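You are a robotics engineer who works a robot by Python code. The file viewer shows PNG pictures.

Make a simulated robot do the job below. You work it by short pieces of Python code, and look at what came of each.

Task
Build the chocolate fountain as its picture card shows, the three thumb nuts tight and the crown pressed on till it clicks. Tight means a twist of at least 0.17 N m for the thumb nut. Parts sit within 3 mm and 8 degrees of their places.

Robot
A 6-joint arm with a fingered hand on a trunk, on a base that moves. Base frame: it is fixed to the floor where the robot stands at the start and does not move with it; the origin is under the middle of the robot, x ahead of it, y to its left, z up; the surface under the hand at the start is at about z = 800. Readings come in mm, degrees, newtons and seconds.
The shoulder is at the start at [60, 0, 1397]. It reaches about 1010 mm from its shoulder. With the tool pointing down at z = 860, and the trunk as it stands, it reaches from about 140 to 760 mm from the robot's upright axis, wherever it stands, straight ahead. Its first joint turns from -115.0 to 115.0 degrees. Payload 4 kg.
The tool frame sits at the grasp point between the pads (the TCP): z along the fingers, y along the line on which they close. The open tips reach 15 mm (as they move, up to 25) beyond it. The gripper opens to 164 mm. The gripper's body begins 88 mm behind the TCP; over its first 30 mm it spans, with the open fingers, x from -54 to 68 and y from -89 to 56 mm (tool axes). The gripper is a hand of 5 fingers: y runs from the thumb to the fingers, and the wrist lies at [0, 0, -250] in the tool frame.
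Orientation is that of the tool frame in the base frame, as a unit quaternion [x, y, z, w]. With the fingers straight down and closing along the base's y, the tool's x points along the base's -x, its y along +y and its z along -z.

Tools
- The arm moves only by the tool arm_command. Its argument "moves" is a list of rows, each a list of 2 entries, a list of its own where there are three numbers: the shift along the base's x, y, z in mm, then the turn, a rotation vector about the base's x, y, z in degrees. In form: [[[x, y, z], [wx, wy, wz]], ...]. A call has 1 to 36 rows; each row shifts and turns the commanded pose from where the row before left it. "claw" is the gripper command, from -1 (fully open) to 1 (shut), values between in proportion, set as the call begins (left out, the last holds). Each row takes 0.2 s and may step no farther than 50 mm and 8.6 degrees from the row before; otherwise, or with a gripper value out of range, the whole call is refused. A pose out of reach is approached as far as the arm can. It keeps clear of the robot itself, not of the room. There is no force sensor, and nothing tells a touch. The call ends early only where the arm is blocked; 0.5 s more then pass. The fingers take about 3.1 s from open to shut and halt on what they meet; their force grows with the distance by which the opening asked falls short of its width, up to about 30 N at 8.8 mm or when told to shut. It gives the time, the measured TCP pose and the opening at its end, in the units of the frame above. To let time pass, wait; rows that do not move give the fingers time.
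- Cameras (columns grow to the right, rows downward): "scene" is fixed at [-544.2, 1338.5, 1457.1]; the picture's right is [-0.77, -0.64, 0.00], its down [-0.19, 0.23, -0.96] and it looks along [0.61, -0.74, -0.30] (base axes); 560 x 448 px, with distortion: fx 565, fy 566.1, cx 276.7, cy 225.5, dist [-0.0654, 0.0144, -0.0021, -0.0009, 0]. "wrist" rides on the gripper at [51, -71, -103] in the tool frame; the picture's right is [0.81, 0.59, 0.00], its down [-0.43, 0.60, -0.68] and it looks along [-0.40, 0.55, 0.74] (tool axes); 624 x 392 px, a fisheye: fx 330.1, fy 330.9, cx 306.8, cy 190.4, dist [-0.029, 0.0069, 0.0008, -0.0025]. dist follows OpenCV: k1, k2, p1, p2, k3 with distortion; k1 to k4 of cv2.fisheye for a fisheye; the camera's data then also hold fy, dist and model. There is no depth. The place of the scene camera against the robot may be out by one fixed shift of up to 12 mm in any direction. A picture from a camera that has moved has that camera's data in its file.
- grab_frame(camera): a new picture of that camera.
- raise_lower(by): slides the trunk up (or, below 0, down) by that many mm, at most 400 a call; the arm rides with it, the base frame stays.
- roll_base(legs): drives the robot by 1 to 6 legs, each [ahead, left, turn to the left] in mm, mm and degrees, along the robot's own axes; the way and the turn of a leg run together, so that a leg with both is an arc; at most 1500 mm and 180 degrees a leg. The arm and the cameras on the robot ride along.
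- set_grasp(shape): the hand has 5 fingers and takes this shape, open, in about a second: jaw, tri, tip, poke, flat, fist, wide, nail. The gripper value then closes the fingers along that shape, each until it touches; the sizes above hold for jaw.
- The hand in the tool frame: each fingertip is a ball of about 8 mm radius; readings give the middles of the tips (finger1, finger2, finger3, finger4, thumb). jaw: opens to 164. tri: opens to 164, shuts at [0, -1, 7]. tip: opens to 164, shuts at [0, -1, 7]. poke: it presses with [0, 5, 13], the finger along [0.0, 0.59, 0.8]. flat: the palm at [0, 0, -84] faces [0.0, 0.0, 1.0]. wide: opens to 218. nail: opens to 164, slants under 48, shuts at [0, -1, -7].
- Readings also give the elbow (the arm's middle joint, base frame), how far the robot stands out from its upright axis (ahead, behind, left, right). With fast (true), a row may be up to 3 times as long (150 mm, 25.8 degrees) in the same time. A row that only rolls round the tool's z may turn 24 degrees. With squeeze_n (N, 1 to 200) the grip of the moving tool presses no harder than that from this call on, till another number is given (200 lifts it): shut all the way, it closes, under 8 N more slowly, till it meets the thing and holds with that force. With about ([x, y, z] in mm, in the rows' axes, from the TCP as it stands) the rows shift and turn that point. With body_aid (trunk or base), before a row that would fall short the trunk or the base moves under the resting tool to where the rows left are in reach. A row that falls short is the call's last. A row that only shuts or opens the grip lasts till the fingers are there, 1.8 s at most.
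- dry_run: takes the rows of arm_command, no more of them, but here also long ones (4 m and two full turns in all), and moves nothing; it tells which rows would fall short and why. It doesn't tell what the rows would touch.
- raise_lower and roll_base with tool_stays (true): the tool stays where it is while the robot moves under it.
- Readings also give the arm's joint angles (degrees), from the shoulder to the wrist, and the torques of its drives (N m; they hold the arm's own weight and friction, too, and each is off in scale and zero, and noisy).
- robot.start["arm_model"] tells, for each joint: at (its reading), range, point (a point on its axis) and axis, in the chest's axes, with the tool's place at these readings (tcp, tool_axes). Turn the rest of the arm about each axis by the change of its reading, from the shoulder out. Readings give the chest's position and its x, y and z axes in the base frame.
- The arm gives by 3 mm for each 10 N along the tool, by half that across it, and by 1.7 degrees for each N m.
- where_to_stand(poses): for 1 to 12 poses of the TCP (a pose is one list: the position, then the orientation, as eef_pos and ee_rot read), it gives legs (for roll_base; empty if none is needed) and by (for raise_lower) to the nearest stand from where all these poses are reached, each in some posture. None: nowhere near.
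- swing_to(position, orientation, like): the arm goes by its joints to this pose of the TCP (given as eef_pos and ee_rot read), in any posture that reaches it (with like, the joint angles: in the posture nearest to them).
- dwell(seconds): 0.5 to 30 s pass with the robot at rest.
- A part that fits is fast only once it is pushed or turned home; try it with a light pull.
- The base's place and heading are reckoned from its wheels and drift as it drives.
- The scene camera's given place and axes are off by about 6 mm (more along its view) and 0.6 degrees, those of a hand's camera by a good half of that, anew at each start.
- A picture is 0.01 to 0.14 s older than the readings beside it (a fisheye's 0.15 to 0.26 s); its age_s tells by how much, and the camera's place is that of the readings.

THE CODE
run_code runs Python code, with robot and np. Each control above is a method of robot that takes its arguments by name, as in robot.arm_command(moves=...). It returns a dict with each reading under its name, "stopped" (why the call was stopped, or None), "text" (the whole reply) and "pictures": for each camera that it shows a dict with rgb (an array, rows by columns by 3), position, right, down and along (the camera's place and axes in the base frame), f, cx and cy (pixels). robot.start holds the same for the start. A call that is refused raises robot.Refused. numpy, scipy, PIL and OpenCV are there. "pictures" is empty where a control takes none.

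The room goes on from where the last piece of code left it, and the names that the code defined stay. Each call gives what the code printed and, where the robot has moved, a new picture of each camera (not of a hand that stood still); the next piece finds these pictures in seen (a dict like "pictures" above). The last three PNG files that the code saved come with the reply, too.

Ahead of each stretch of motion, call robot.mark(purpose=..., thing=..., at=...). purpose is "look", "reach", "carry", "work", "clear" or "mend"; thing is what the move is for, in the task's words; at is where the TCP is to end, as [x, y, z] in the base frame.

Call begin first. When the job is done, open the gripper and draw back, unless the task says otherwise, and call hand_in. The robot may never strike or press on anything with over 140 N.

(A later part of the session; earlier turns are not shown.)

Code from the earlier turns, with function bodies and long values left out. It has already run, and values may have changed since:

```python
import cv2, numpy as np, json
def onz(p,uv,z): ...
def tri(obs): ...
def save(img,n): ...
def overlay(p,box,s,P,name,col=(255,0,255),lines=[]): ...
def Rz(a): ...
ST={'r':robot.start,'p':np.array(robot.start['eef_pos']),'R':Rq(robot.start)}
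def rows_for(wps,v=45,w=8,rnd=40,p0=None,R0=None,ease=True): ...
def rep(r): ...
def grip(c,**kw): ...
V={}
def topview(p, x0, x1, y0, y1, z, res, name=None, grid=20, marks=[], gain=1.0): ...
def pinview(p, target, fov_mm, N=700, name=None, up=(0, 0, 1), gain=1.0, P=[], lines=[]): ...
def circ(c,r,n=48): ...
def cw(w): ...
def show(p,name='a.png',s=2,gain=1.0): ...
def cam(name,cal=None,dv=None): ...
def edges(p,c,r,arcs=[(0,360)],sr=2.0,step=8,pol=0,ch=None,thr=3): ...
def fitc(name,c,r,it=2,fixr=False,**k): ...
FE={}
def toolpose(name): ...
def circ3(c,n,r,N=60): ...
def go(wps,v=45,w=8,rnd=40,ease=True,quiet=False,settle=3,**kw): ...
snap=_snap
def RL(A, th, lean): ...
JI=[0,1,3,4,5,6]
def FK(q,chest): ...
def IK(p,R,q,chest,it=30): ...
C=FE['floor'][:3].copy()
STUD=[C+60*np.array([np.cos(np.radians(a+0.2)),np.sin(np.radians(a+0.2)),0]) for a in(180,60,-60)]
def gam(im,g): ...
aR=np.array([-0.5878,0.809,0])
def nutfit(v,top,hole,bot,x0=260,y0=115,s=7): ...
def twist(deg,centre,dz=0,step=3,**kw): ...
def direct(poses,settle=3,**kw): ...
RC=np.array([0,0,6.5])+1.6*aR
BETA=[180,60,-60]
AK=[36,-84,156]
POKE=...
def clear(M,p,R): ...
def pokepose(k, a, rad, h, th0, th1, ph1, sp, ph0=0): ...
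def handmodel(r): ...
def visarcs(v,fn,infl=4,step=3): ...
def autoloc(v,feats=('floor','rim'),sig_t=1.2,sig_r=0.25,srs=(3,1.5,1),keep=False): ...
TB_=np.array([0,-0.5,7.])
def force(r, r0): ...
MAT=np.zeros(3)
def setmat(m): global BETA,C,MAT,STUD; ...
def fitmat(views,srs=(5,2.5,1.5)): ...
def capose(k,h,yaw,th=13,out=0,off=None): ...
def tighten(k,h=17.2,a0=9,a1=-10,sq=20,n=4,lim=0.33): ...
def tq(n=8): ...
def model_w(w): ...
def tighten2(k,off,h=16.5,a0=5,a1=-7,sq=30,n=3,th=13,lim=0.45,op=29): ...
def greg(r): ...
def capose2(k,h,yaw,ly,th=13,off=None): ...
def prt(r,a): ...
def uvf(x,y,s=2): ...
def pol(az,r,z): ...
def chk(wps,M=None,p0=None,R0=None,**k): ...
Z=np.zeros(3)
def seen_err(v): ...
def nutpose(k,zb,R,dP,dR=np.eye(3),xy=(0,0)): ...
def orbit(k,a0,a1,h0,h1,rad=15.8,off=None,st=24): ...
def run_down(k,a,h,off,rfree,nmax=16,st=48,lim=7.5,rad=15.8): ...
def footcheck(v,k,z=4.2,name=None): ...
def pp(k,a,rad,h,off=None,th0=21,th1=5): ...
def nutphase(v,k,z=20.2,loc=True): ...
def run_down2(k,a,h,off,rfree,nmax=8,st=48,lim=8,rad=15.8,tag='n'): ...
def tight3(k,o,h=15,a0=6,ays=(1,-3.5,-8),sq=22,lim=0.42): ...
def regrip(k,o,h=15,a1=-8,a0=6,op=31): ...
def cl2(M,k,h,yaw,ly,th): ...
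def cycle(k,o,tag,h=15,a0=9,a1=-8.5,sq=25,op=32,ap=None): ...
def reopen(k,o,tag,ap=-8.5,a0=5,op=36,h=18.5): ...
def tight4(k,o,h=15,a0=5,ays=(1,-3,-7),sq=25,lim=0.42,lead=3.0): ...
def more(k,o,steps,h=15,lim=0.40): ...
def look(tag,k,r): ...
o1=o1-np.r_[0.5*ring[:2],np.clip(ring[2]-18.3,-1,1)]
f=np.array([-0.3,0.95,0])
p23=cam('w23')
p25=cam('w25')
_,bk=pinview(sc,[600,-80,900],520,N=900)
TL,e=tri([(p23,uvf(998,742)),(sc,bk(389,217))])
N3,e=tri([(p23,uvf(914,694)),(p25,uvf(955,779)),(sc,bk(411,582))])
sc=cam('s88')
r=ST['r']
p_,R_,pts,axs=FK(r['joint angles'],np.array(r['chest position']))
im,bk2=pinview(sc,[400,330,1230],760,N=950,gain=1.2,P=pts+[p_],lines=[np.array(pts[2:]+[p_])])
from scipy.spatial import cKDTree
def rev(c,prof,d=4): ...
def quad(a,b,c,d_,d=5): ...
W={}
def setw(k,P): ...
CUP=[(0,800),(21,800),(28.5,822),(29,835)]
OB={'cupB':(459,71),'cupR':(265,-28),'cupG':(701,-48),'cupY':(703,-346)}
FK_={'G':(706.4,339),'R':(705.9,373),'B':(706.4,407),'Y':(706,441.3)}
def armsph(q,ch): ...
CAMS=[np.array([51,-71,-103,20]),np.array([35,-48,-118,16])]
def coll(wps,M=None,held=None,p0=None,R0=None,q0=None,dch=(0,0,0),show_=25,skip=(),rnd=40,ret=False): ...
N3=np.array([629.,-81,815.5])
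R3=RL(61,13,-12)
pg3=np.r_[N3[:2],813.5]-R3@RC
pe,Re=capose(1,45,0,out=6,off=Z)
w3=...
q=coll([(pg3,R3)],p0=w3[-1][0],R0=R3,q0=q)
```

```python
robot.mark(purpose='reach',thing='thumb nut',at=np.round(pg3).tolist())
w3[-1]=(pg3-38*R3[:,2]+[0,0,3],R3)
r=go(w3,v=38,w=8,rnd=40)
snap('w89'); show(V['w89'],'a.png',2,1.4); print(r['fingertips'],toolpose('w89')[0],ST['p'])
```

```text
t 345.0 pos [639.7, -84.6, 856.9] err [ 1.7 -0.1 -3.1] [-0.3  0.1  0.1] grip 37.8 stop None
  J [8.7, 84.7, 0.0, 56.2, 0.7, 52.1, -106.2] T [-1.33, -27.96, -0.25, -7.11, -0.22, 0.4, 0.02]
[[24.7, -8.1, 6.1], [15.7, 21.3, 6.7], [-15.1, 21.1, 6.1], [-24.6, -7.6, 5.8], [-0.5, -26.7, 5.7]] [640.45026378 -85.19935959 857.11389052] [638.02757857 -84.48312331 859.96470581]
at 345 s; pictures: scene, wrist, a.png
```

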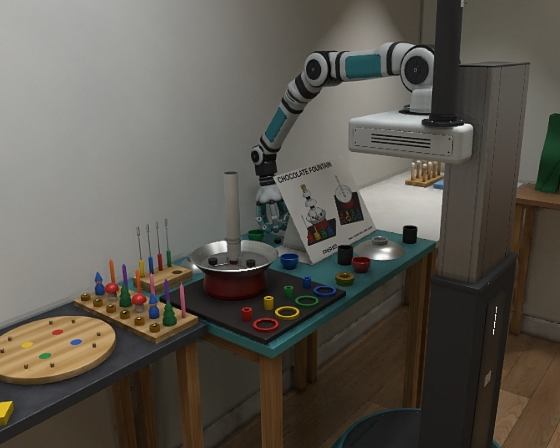

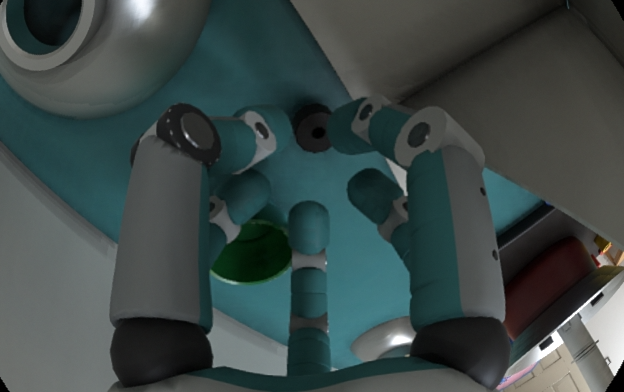

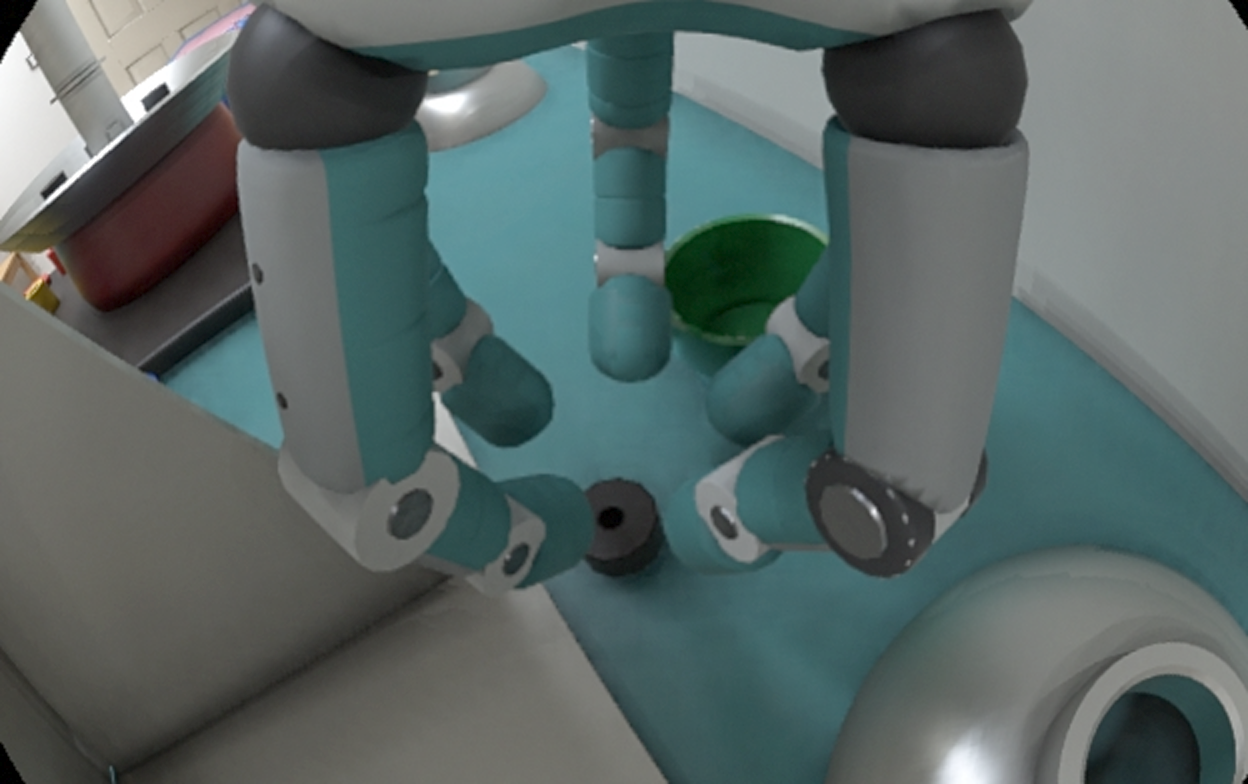

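```python
p=cam('w89'); u=uvf(610.5,517)
print(tri([(p,u),(p23,uvf(914,694))])); print(tri([(p,u),(p25,uvf(955,779))])); print(tri([(p,u),(sc,bk(411,582))]))
for z in(812,814,816): 
    c=onz(p,[u],z)[0]; d=p['position']-c; az=np.degrees(np.arctan2(d[1],d[0])); uv=edges(p,c,11.8,arcs=[(az+90,az+215)],sr=1.5,step=4,pol=1,thr=2); print(z,np.round(c,1),np.median(np.linalg.norm(onz(p,uv,z)-c,axis=1)).round(2),len(uv))
p66=cam('w66')
for z in(814,816):
    c=onz(p66,[uvf(624.5,520)],z)[0]; d=p66['position']-c; az=np.degrees(np.arctan2(d[1],d[0])); uv=edges(p66,c,11.8,arcs=[(az+130,az+230)],sr=1.5,step=4,pol=1,thr=2); print('nut2',z,np.round(c,1),np.median(np.linalg.norm(onz(p66,uv,z)-c,axis=1)).round(2),len(uv))
a=gam(overlay(p,(285,95,350,160),10,[],'a.png',lines=[circ(onz(p,[u],814)[0],11.8)]),1.9); save(a,'a.png')
```

```text
(array([627.11403397, -79.32088714, 817.43960996]), [array([ 0.9, -0.8]), array([0.2, 0.4])])
(array([629.63046707, -79.84882402, 818.69506342]), [array([-3.1,  2.1]), array([-0.4, -1.6])])
(array([627.69091977, -77.27529653, 814.11505521]), [array([ 0.3, -0.4]), array([-0.1, -0. ])])
812 [628.  -75.9 812. ] 12.34 28
814 [627.9 -77.1 814. ] 12.19 28
816 [627.8 -78.3 816. ] 12.04 28
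nut2 814 [345.5  24.5 814. ] 12.27 25
nut2 816 [344.3  24.5 816. ] 12.06 25
at 345 s; pictures: a.png
```

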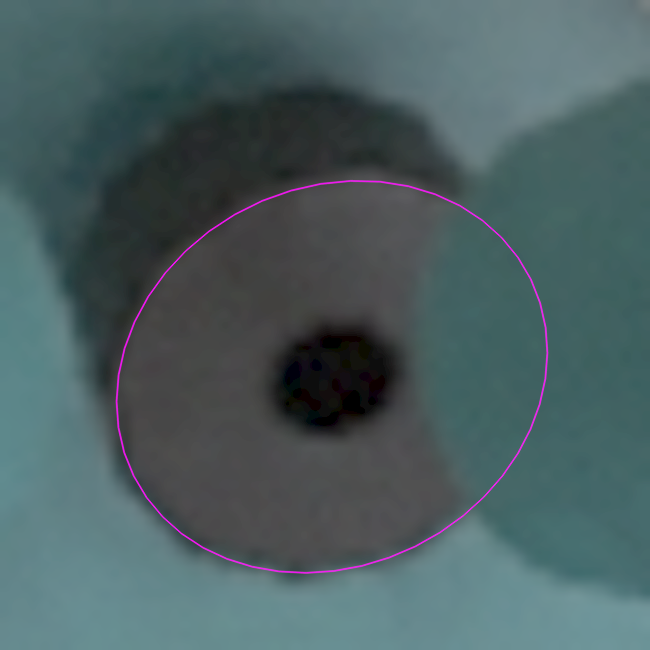

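```python
dP,dR=seen_err('w89'); N3=np.array([627.8,-78.2,815.7]); pg3=np.r_[N3[:2],813.5]-R3@RC
robot.mark(purpose='reach',thing='thumb nut',at=np.round(pg3).tolist())
r=go([(pg3+dP-14*R3[:,2],R3),(pg3+dP,R3)],v=14,rnd=5,settle=1)
snap('w90'); P,R=toolpose('w90'); print('ring',P+R@RC-N3)
r=grip(1,squeeze_n=8)
snap('w91'); show(V['w91'],'a.png',2,1.7)
```

```text
t 346.1 pos [628.8, -79.1, 819.8] err [ 2.8  0.1 -3. ] [-0.3  0.1  0.1] grip 38.1 stop None
  J [8.3, 88.8, 0.0, 54.3, 0.8, 49.9, -105.9] T [0.49, -26.1, -0.19, -6.57, -0.15, 0.31, 0.14]
ring [ 1.24907319  0.54687196 -1.19699488]
t 347.4 pos [628.5, -79.4, 819.4] err [ 2.5 -0.2 -3.4] [-0.3  0.1  0.1] grip 23.3 stop None
  J [8.3, 88.8, 0.0, 54.3, 0.8, 49.8, -105.9] T [0.1, -26.06, -0.56, -6.59, -0.14, 0.37, 0.02]
  tips [[18.0, -6.1, 6.2], [10.5, 13.7, 5.6], [-9.7, 13.1, 6.0], [-18.1, -5.9, 6.5], [0.4, -19.2, 5.9]]
at 347 s; pictures: scene, wrist, a.png
```

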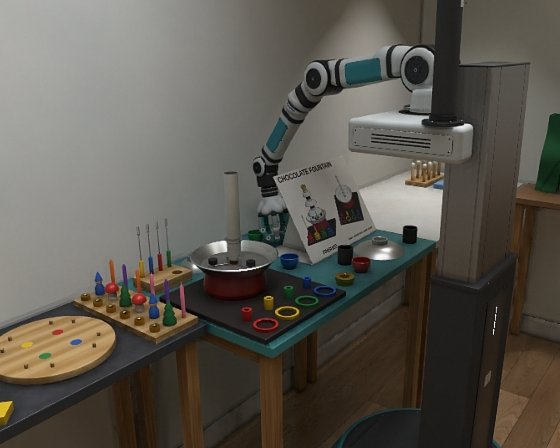

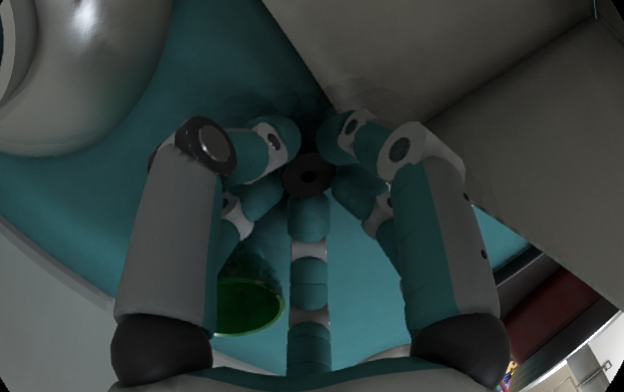

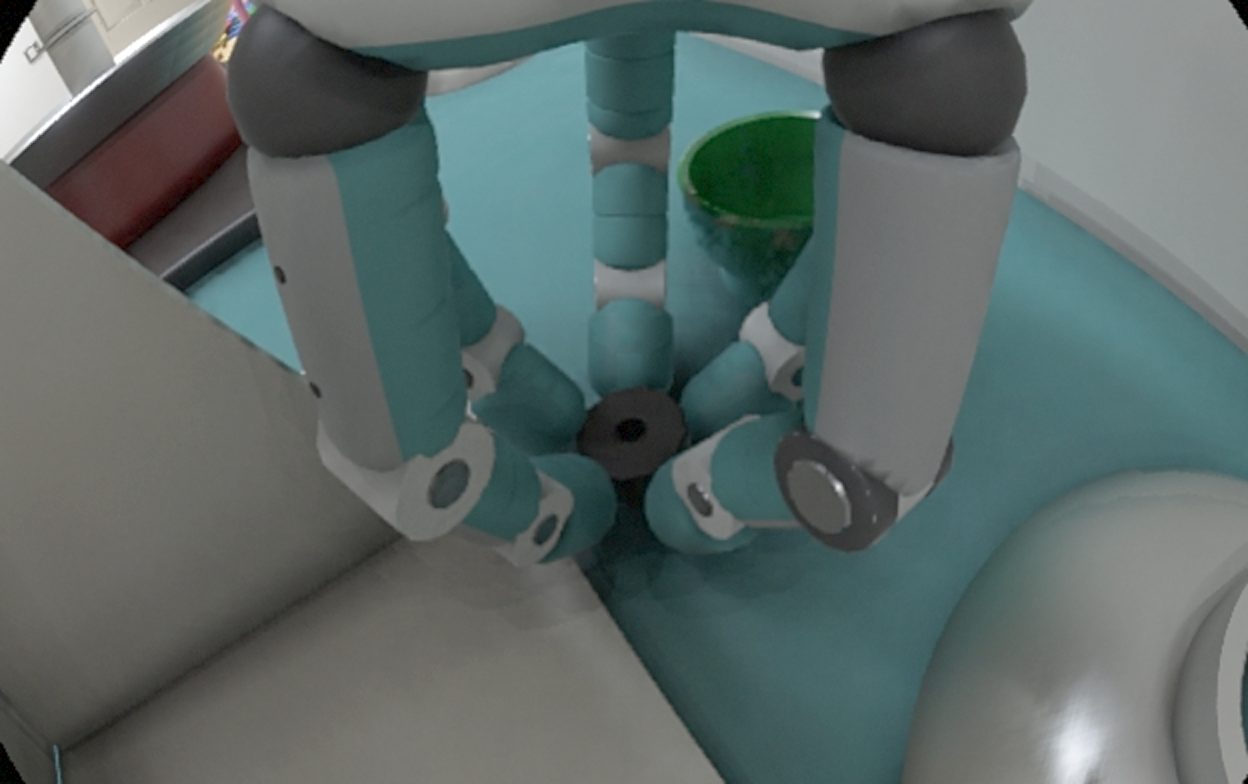

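```python
pe,Re=capose(2,42,3,out=3,off=np.array([0,0,3.]))
w4=[(ST['p']+[4,0,55],R3),(np.array([645,20,925.]),RL(56,12,-18)),(np.array([615,150,962.]),RL(38,12,-36)),(pol(-57,108,966),RL(18,13,-56)),(pe,Re)]
q=coll(w4,held=np.array([[0,0,10,14]]),show_=40)
```

```text
end [-25.  58. 101.  30.  26. -53.] min [ -25.   57.   57.    1.   26. -106.] max [  8.  87. 101.  30.  50. -53.] step 1.7 err 0.0
  card/hand 8 @[625, 108, 950]; tube/hand 9 @[488, 259, 943]; table/hand 9 @[627, -79, 833]; cupG/hand 12 @[627, -79, 833]; bowl/hand 22 @[499, 246, 952]
at 347 s; pictures: none, as the robot has not moved
```

```python
w4=[(ST['p']+[4,0,55],R3),(np.array([655,20,920.]),RL(56,12,-16)),(np.array([640,165,962.]),RL(36,12,-32)),(pol(-55,110,966),RL(18,13,-56)),(pe,Re)]
q=coll(w4,held=np.array([[0,0,10,14]]),show_=40)
robot.mark(purpose='carry',thing='thumb nut',at=np.round(capose(2,20,0)[0]).tolist())
r=go(w4,v=38,w=8,rnd=40)
snap('w92'); show(V['w92'],'a.png',2,1.6); print(r['fingertips']); P,R=autoloc('w92')
b=gam(overlay(cam('w92'),(250,90,370,220),7,[STUD[2]+[0,0,14]],'b.png'),1.9); save(b,'b.png'); save(footcheck('w92',2),'c.png')
```

```text
end [-25.  58. 101.  30.  26. -53.] min [ -25.   57.   57.    1.   26. -106.] max [  8.  87. 101.  30.  52. -53.] step 2.2 err 0.0
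  tube/hand 9 @[488, 259, 943]; table/hand 9 @[627, -79, 833]; cupG/hand 12 @[627, -79, 833]; bowl/hand 22 @[506, 240, 956]; card/hand 27 @[627, -79, 833]
t 351.2 pos [489.5, 259.9, 942.3] err [ 1.7  0.7 -0.6] [-0.3 -0.  -0.1] grip 22.3 stop None
  J [-25.1, 58.0, 0.0, 100.8, 30.0, 25.9, -52.6] T [0.2, -22.51, -0.35, -5.49, 0.03, 0.33, 0.04]
[[18.0, -6.1, 6.2], [10.0, 13.0, 6.2], [-9.7, 13.1, 6.0], [-18.1, -5.9, 6.5], [0.4, -19.2, 5.9]]
w92 dv [-0.11 -0.07 -0.03  0.08 -0.83  0.48] {'floor': (26, 26, 0.12), 'rim': (31, 32, 0.18)} tcp [487.6 260.4 943.5] cmd [487.8 259.2 942.9]
w92 cam n,e,z [-86.9   2.7 158.9]
at 351 s; pictures: scene, wrist, a.png, b.png, c.png
```

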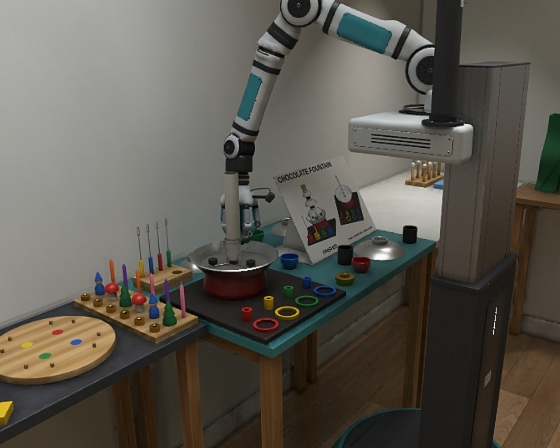

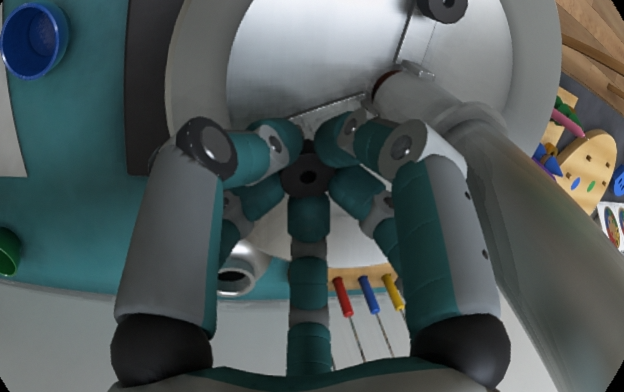

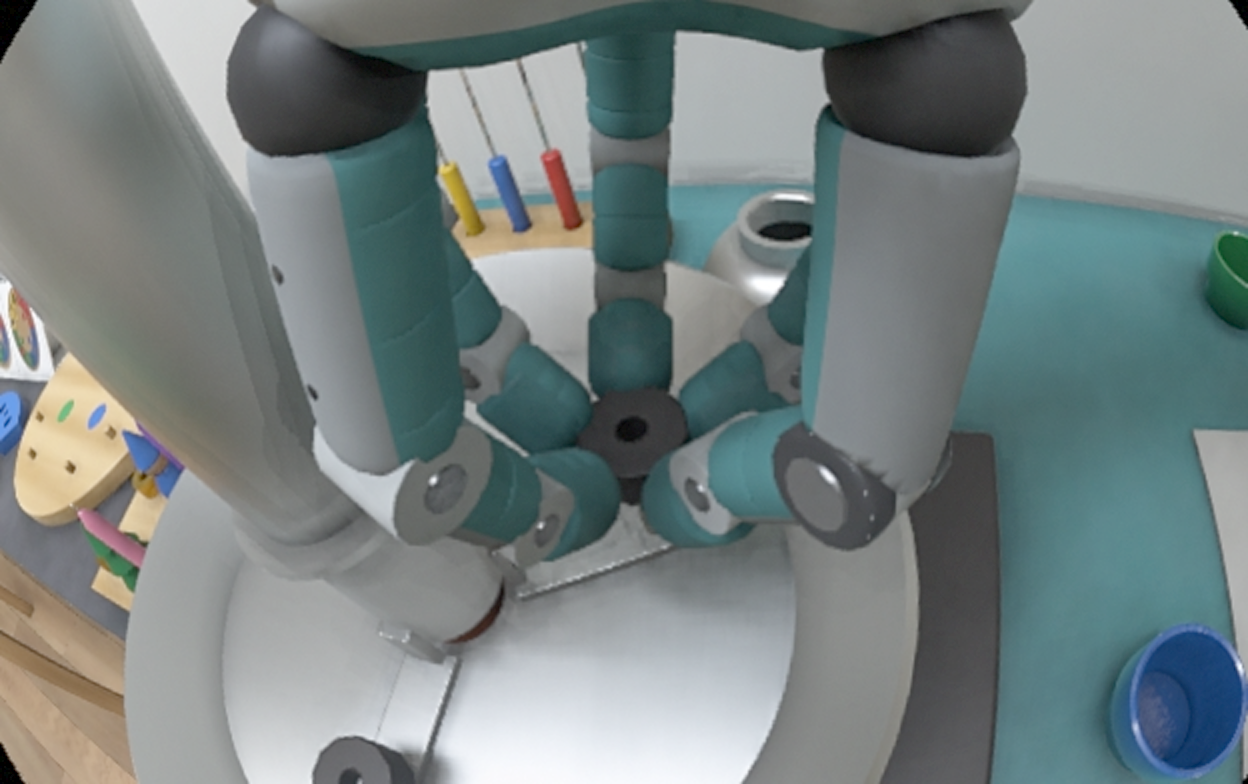

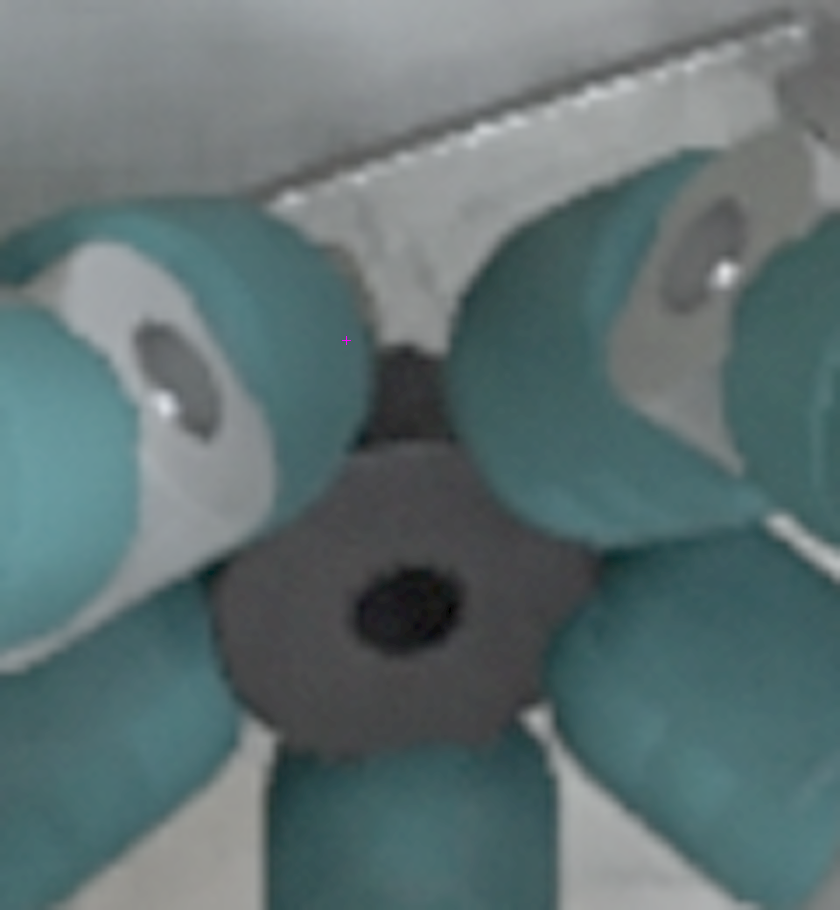

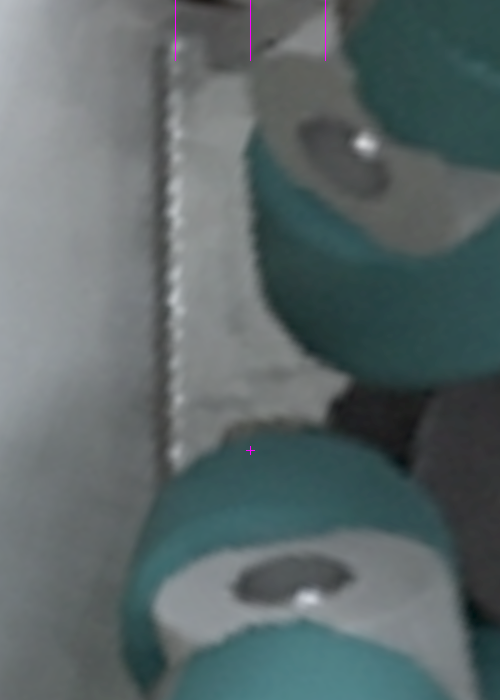

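```python
top=[(365,445),(400,440),(440,441),(222,575),(213,615),(222,670),(245,710),(275,738),(310,753),(345,759),(480,742),(520,712),(598,570)]
hole=[(351,618),(462,598),(410,565),(400,657),(365,585),(448,638),(447,572),(365,645)]
NC,NN=nutfit('w92',top,hole,[(408,346)],x0=250,y0=90,s=7); NB=NC+12*NN; NL=NC+15.6*NN
P,R=toolpose('w92'); print(NC,NN,'world n',R@NN,'top',P+R@NC-STUD[2],'neck',P+R@NL-STUD[2])
b=gam(overlay(cam('w92'),(250,90,370,220),7,[],'b.png',lines=[circ3(P+R@NC,R@NN,11.8),circ3(P+R@NC,R@NN,3.2),circ3(P+R@NB,R@NN,11.8)]),1.9); save(b,'b.png')
```

```text
fit [ 4.8699e+02  2.6066e+02  9.3996e+02  8.9000e-01 -1.5700e+00] sd [0.34 0.18 0.51 1.36 0.83] rms 0.17
[-0.05196101 -0.42756213  3.58764403] [-0.21675971 -0.03684375  0.97552948] world n [ 0.02738423  0.0154712  -0.99950525] top [-0.08704685 -2.80818058 48.48460474] neck [ 0.34014712 -2.56682981 32.89232283]
at 351 s; pictures: b.png
```

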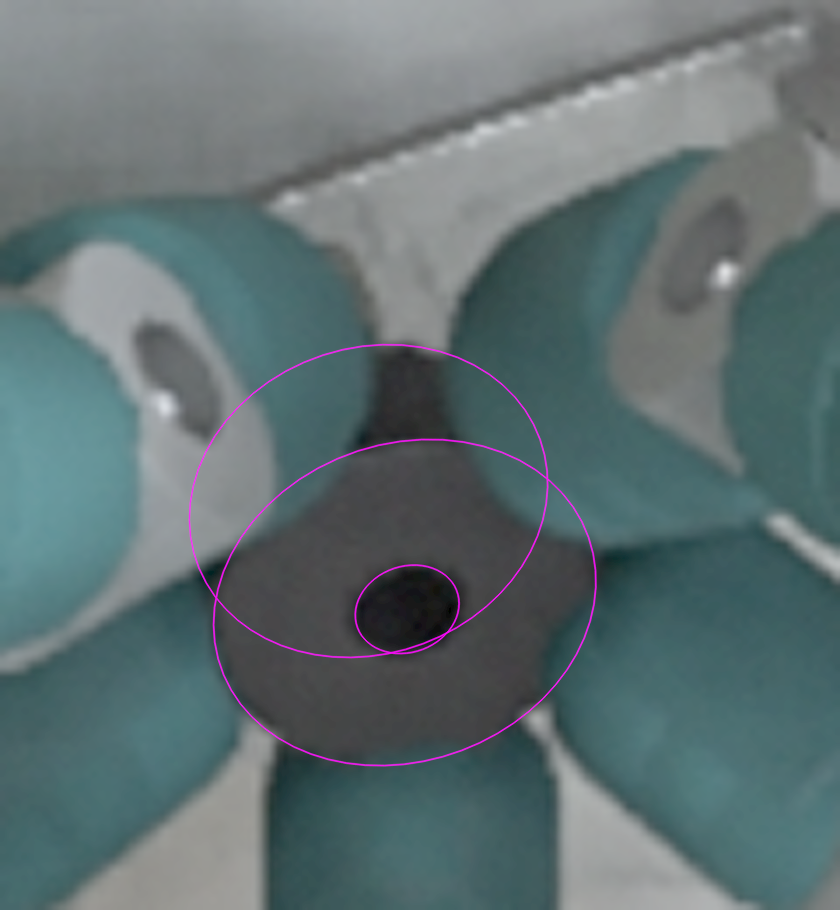

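```python
dP,dR=seen_err('w92'); Rn=RL(AK[2]+MAT[2]+4.5,13,BETA[2]+4.5)
r=go([nutpose(2,22,Rn,dP,dR),nutpose(2,17,Rn,dP,dR)],v=7,w=2,rnd=2)
snap('w93'); P,R=autoloc('w93'); e=P+R@NL-STUD[2]; print('neck',e); rfree=ST['r']
if np.hypot(*e[:2])<1.6 and e[2]>14.5:
    dP,dR=seen_err('w93')
    r=direct([nutpose(2,z,Rn,dP,dR) for z in(15.3,12,9,6.0)])
    snap('w94'); P,R=autoloc('w94'); print('neck',P+R@NL-STUD[2],'top',P+R@NC-STUD[2],r['fingertips'],force(r,rfree))
    b=gam(overlay(cam('w94'),(250,90,370,220),7,[],'b.png',lines=[circ3(P+R@NC,R@NN,11.8),circ(STUD[2]+[0,0,23.4],3.2)]),1.9); save(b,'b.png')
```

```text
t 352.7 pos [487.9, 262.4, 924.8] err [ 0.4  0.8 -2.2] [-0.2 -0.  -0.2] grip 22.3 stop None
  J [-25.0, 60.9, 0.0, 98.6, 31.7, 25.9, -56.0] T [0.27, -22.91, -0.47, -4.68, 0.02, 0.02, 0.05]
w93 dv [-0.2   0.09  0.03 -0.14  0.7  -0.05] {'floor': (29, 29, 0.19), 'rim': (34, 35, 0.19)} tcp [487.7 263.3 925.4] cmd [487.5 261.6 927. ]
neck [ 0.2324812   0.50992068 14.82802495]
t 354.2 pos [487.3, 262.1, 919.0] err [0.1 0.9 0.8] [-0.   0.2 -0.2] grip 22.5 stop None
  J [-24.8, 61.8, 0.0, 98.0, 32.0, 25.7, -56.4] T [1.24, -20.32, 0.06, -4.87, -0.19, -1.0, 0.0]
w94 dv [-0.24 -0.01 -0.    0.26  1.44  0.73] {'floor': (29, 30, 0.25), 'rim': (31, 32, 0.25)} tcp [487.6 262.2 919.6] cmd [487.2 261.2 918.2]
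neck [ 0.14849192 -0.59453728  8.95186172] top [-0.14236938 -0.99336    24.54405016] [[19.9, -6.3, 5.9], [11.3, 12.1, 7.6], [-9.4, 12.5, 5.7], [-18.0, -6.2, 5.4], [0.4, -19.2, 5.9]] [-3.   0.7  7.6]
at 354 s; pictures: scene, wrist, b.png
```

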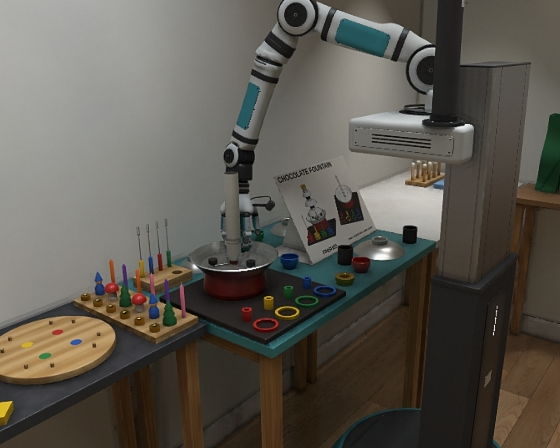

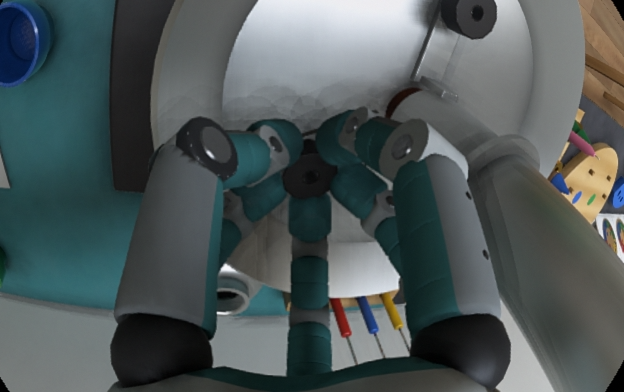

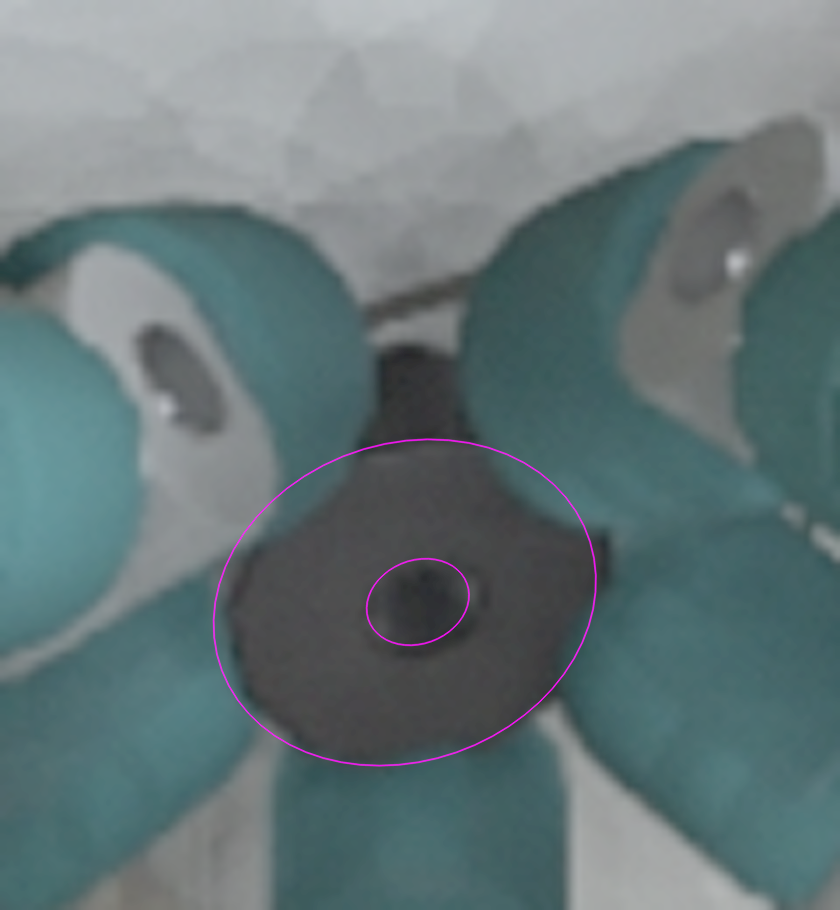

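```python
robot.mark(purpose='work',thing='thumb nut',at=np.round(ST['p']).tolist())
r=direct(twist(-11.5,STUD[2]+dP,dz=-0.3,step=4),settle=1); print(force(r,rfree))
p0_,R0_=ST['p'].copy(),ST['R'].copy()
r=direct([(p0_+[0,0.5,3],R0_),(p0_+[0,0.5,6.5],R0_)],settle=3); print(force(r,rfree))
snap('w95'); P,R=autoloc('w95'); print('top',P+R@NC-STUD[2],r['fingertips'])
b=gam(overlay(cam('w95'),(250,90,370,220),7,[],'b.png',lines=[circ3(P+R@NC,R@NN,11.8),circ(STUD[2]+[0,0,23.4],3.2)]),1.9); save(b,'b.png')
```

```text
t 355.3 pos [487.2, 261.7, 918.9] err [0.1 0.6 1. ] [-0.3  0.4 -0. ] grip 22.4 stop None
  J [-24.8, 61.1, 0.0, 100.1, 36.8, 22.5, -50.2] T [0.7, -19.3, -0.18, -4.92, 0.07, -1.03, 0.05]
[-3.2 -1.6 10.6]
t 356.3 pos [486.2, 263.3, 921.1] err [-0.9  1.7 -3.3] [-0.4  0.4  0. ] grip 21.5 stop None
  J [-25.0, 60.7, 0.0, 100.5, 36.6, 22.5, -49.8] T [-0.38, -25.44, -0.63, -6.54, 0.38, -0.1, 0.03]
[-1.3 -2.8 -3. ]
w95 dv [-0.17  0.01  0.06 -0.9   0.59  1.69] {'floor': (21, 22, 0.21), 'rim': (27, 27, 0.23)} tcp [486.8 263.1 921.4] cmd [487.1 261.6 924.4]
top [-0.85320084  0.08906546 26.34206045] [[17.6, -5.6, 5.7], [9.6, 13.5, 7.8], [-10.9, 12.5, 7.5], [-17.4, -6.8, 6.2], [0.4, -19.2, 5.9]]
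at 356 s; pictures: scene, wrist, b.png
```

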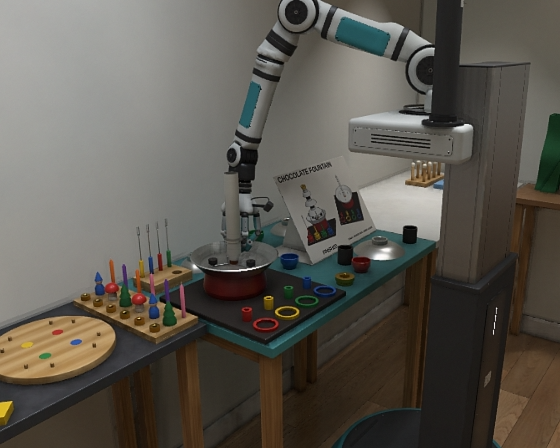

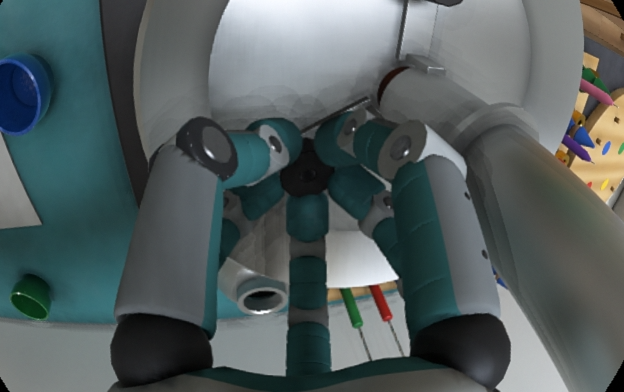

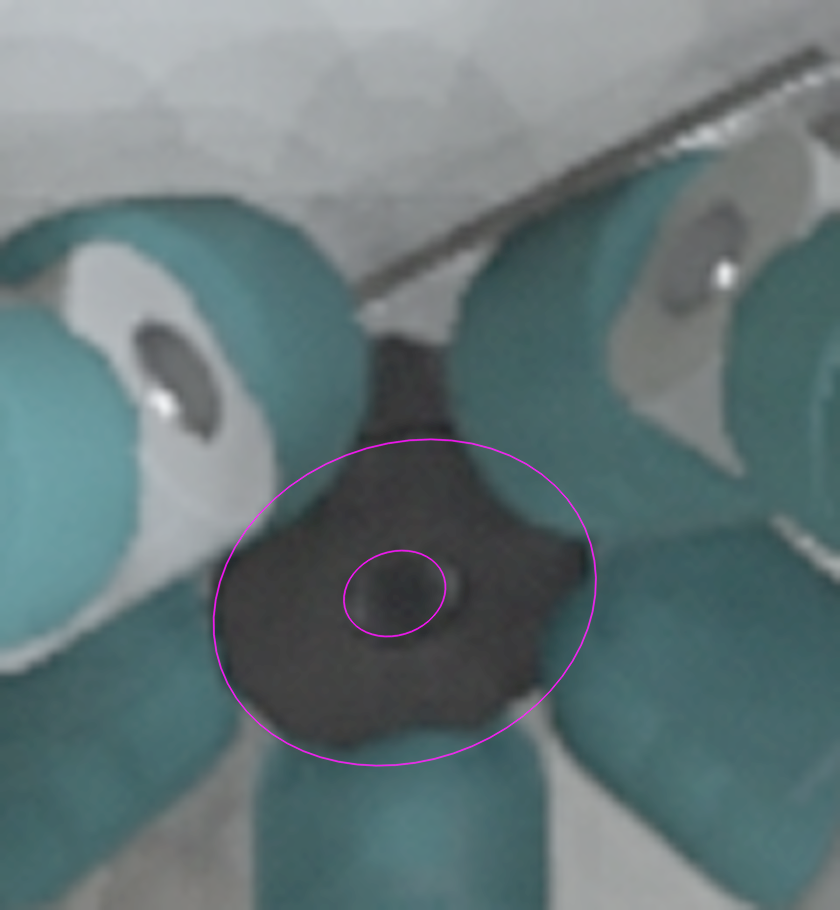

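```python
pc,Rc=ST['p'].copy(),ST['R'].copy(); Rm=Rz(4)@Rc
ps2=pol(-58,122,975); Rs2=RL(-35,15,-60)
wo=[(pc+[1,-1,10],Rm),(pc+[7,-12,30],Rm),(pol(-60,105,965),RL(0,14,-62)),(ps2,Rs2)]
q=coll(wo,M=model_w(35),rnd=15); print(clear(model_w(164),ps2,Rs2),clear(POKE,ps2,Rs2))
PO=np.array([0,-1,0.5])
wi=[(pol(-45,112,962),pp(2,90,28,45)[1]),pp(2,90,28,45,off=PO),pp(2,90,27,27,off=PO)]
q=coll(wi,M=POKE,p0=ps2,R0=Rs2,q0=q,rnd=15)
q=coll(orbit(2,90,-270,17.5,17.5,rad=18,off=Z),M=POKE,p0=wi[-1][0],R0=wi[-1][1],q0=q,rnd=1)
```

```text
end [-17.  55. 100.  29.  32.  -9.] min [-25.  55. 100.  29.  23. -52.] max [-17.  60. 102.  35.  32.  -9.] step 2.4 err 0.0
  tube/hand 4 @[488, 261, 930]; bowl/hand 9 @[488, 261, 930]
(np.float64(11.9607616180434), np.float64(52.06646359671465)) (np.float64(37.249577616424915), np.float64(43.40936813218179))
end [-21.  64.  92.  40.  33.  46.] min [-21.  55.  92.  29.  32.  -7.] max [-17.  64. 100.  40.  37.  47.] step 2.4 err 0.0
  bowl/hand 11 @[512, 275, 926]
end [-21.  65.  93.  42.  32.  44.] min [-22.  62.  93.  37.  27.  34.] max [-21.  66. 100.  51.  34.  48.] step 4.0 err 0.0
  bowl/hand 1 @[471, 263, 916]; tube/hand 3 @[481, 278, 916]
at 356 s; pictures: none, as the robot has not moved
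```

```python
robot.mark(purpose='clear',thing='thumb nut',at=np.round(ps2).tolist())
r=direct([(pc+[0,0,-1],Rc),(pc+[0,0,1],Rc)],settle=0,claw=cw(35),quiet=True)
r=go(wo,v=28,rnd=15,settle=0)
r=robot.set_grasp(shape='poke'); ST['r']=r
robot.mark(purpose='reach',thing='thumb nut',at=np.round(pp(2,90,24,20)[0]).tolist())
r=go(wi,v=25,rnd=15); rfree=r
snap('w96'); P,R=autoloc('w96'); want=pp(2,90,27,27,off=Z); e=P+R@(TB_+1.6*aR)-(want[0]+want[1]@(TB_+1.6*aR)); print('ball err',e)
```

```text
t 359.4 pos [521.9, 213.8, 972.8] err [-0.4  1.5 -2.2] [-0.1  0.1 -0. ] grip 34.3 stop None
  J [-17.7, 55.1, 0.0, 100.1, 28.8, 31.3, -8.8] T [-0.22, -22.22, -1.15, -5.76, 0.01, 0.38, 0.01]
t 364.1 pos [514.4, 276.2, 925.1] err [ 2.1  1.6 -0.7] [ 0.1  0.4 -0.2] grip 0.2 stop None
  J [-21.5, 64.6, 0.0, 91.7, 40.4, 33.6, 46.6] T [-0.23, -24.9, -0.42, -4.94, 0.1, 0.5, 0.0]
w96 dv [ 0.1  -0.46 -0.03  0.97  0.97  0.97] {'floor': (27, 27, 0.21), 'rim': (13, 18, 0.28)} tcp [516.6 278.7 926. ] cmd [512.3 274.6 925.8]
ball err [4.26337214 3.21443727 0.72172893]
at 364 s; pictures: scene, wrist
```

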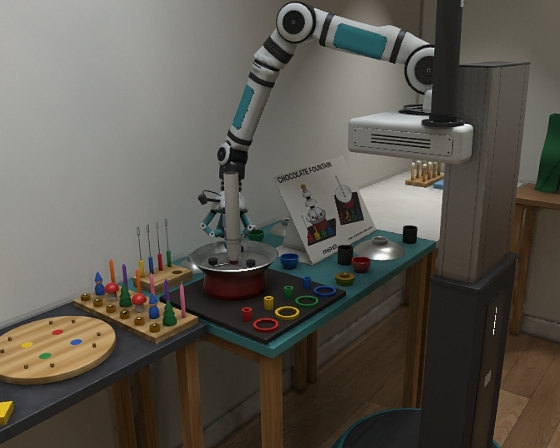

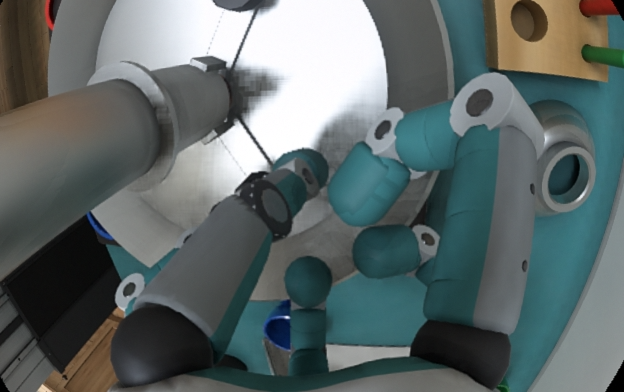

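```python
PO=np.array([-3.4,-3.5,-0.3])
robot.mark(purpose='work',thing='thumb nut',at=np.round(pp(2,-90,16,19)[0]).tolist())
r=direct([pp(2,90,24,20.5,off=PO),pp(2,84,17.5,19.5,off=PO)]+orbit(2,84,-450,19.5,18.5,off=PO),settle=1); print(force(r,rfree))
snap('w97'); print(nutphase('w97',2,21)); P,R=toolpose('w97'); b=P+R@(np.array(r['fingertips'][4])+1.6*aR)-STUD[2]; print('ball',b,np.hypot(*b[:2]))
aa=run_down2(2,-450,18,PO,rfree,nmax=4,st=60,lim=8.5)
```

```text
t 369.8 pos [471.6, 250.1, 917.1] err [ 0.  -1.1  0.6] [-0.3  0.2 -0.1] grip 0.2 stop None
  J [-20.7, 62.4, 0.0, 100.5, 47.0, 28.7, 37.9] T [-2.29, -21.98, -0.86, -5.69, 0.72, 0.59, 0.04]
[-0.2 -6.9  7.2]
((0.166, 6.5), 0.215, 53)
ball [-15.81398791  -5.62376773  17.95958525] 16.784188309382237
210 Fr 1.1 Ft -2.3 Fz 7.2 e [ 2.5 -4.4 -0.4] tip [ 0.3 -2.1  7.8] ((0.051, 28.5), 0.135, 27)
150 Fr 3.9 Ft -4.3 Fz 5.6 e [-1.8 -4.8 -1.8] tip [ 0.3 -2.1  7.8] ((0.027, 14.5), 0.154, 18)
90 Fr 6.4 Ft -7.2 Fz 4.4 e [-2.2 -3.1 -0.6] tip [-0.8  2.3  4.4] None
30 Fr 3.3 Ft -1.5 Fz 3.6 e [-1.2  3.  -1.4] tip [-0.4  6.2  2.6] ((0.286, 24.0), 0.321, 46)
at 374 s; pictures: scene, wrist
```

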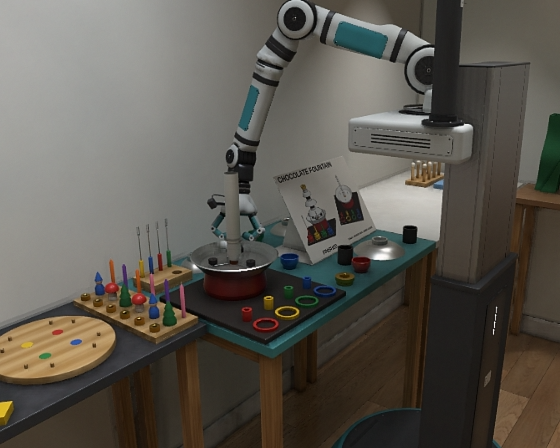

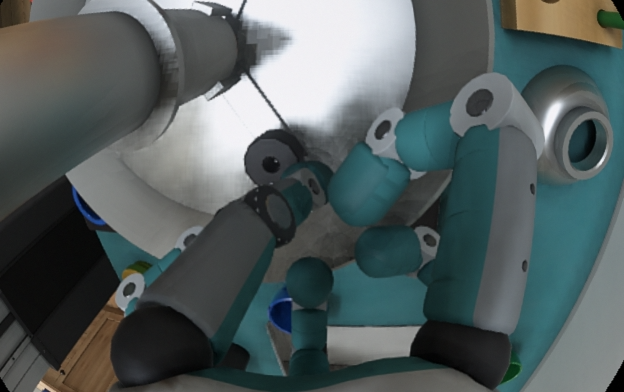

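```python
PO=np.array([-2.9,-3.0,0.5])
aa=run_down2(2,aa,18.5,PO,rfree,nmax=8,st=60,lim=9)
```

```text
330 Fr 7.4 Ft -4.1 Fz 6.7 e [4.8 1.3 0.1] tip [0.3 3.7 4.1] ((0.28, 0.5), 0.333, 46)
270 Fr 1.4 Ft -4.5 Fz 7.7 e [ 3.  -1.7 -0.4] tip [ -0.3 -12.9  12.1] ((0.156, 12.5), 0.238, 73)
210 Fr 4.8 Ft -2.4 Fz 4.9 e [ 4.4 -4.5 -0.7] tip [0.3 0.9 5. ] None
150 Fr 2.6 Ft -3.8 Fz 5.9 e [-0.3 -3.9 -2.2] tip [ 0.3 -0.6  6.9] ((0.073, 20.5), 0.165, 48)
90 Fr 1.6 Ft -2.3 Fz 6.5 e [-2.  -0.9 -0.1] tip [-0.1  3.6  3.8] ((0.193, 20.0), 0.276, 22)
30 Fr 4.1 Ft -0.6 Fz 3.3 e [ 0.4  3.8 -2.3] tip [-0.2  5.2  3.4] ((0.205, 14.5), 0.245, 79)
330 Fr 5.2 Ft -2.6 Fz 5.2 e [ 5.5  4.4 -0.8] tip [0.3 2.  6.5] ((0.319, 24.0), 0.346, 51)
270 Fr 1.2 Ft -4.2 Fz 9.5 e [ 4.6 -0.9 -0.9] tip [ -0.1 -10.9  12.4] ((0.171, 7.0), 0.272, 71)
at 383 s; pictures: scene, wrist
```

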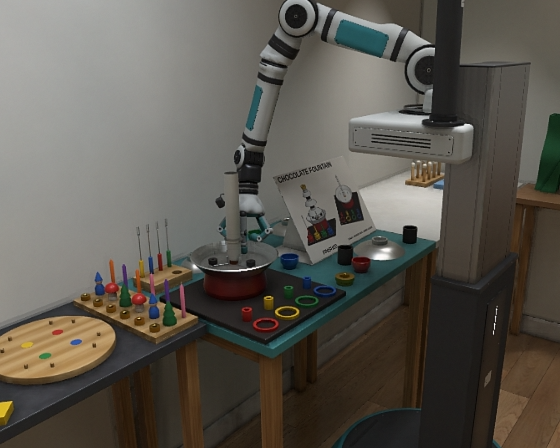

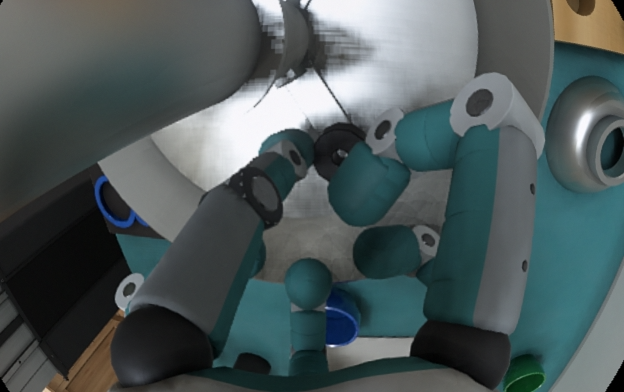

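```python
names=[k for k in V if k.startswith('n2_')]; print(names)
ims=[]
for v in ['w97']+names[-11:]:
    im=topview(cam(v),STUD[2][0]-20,STUD[2][0]+20,STUD[2][1]-20,STUD[2][1]+20,STUD[2][2]+20.2,0.135,grid=0,gain=1.5,marks=[tuple(STUD[2][:2])]); cv2.putText(im,v,(5,15),0,0.5,(255,255,0),1); ims.append(im)
save(np.vstack([np.hstack(ims[i:i+4]) for i in(0,4,8)]),'a.png')
```

```text
['n2_510', 'n2_570', 'n2_630', 'n2_690', 'n2_750', 'n2_810', 'n2_870', 'n2_930', 'n2_990', 'n2_1050', 'n2_1110', 'n2_1170']
at 383 s; pictures: a.png
```

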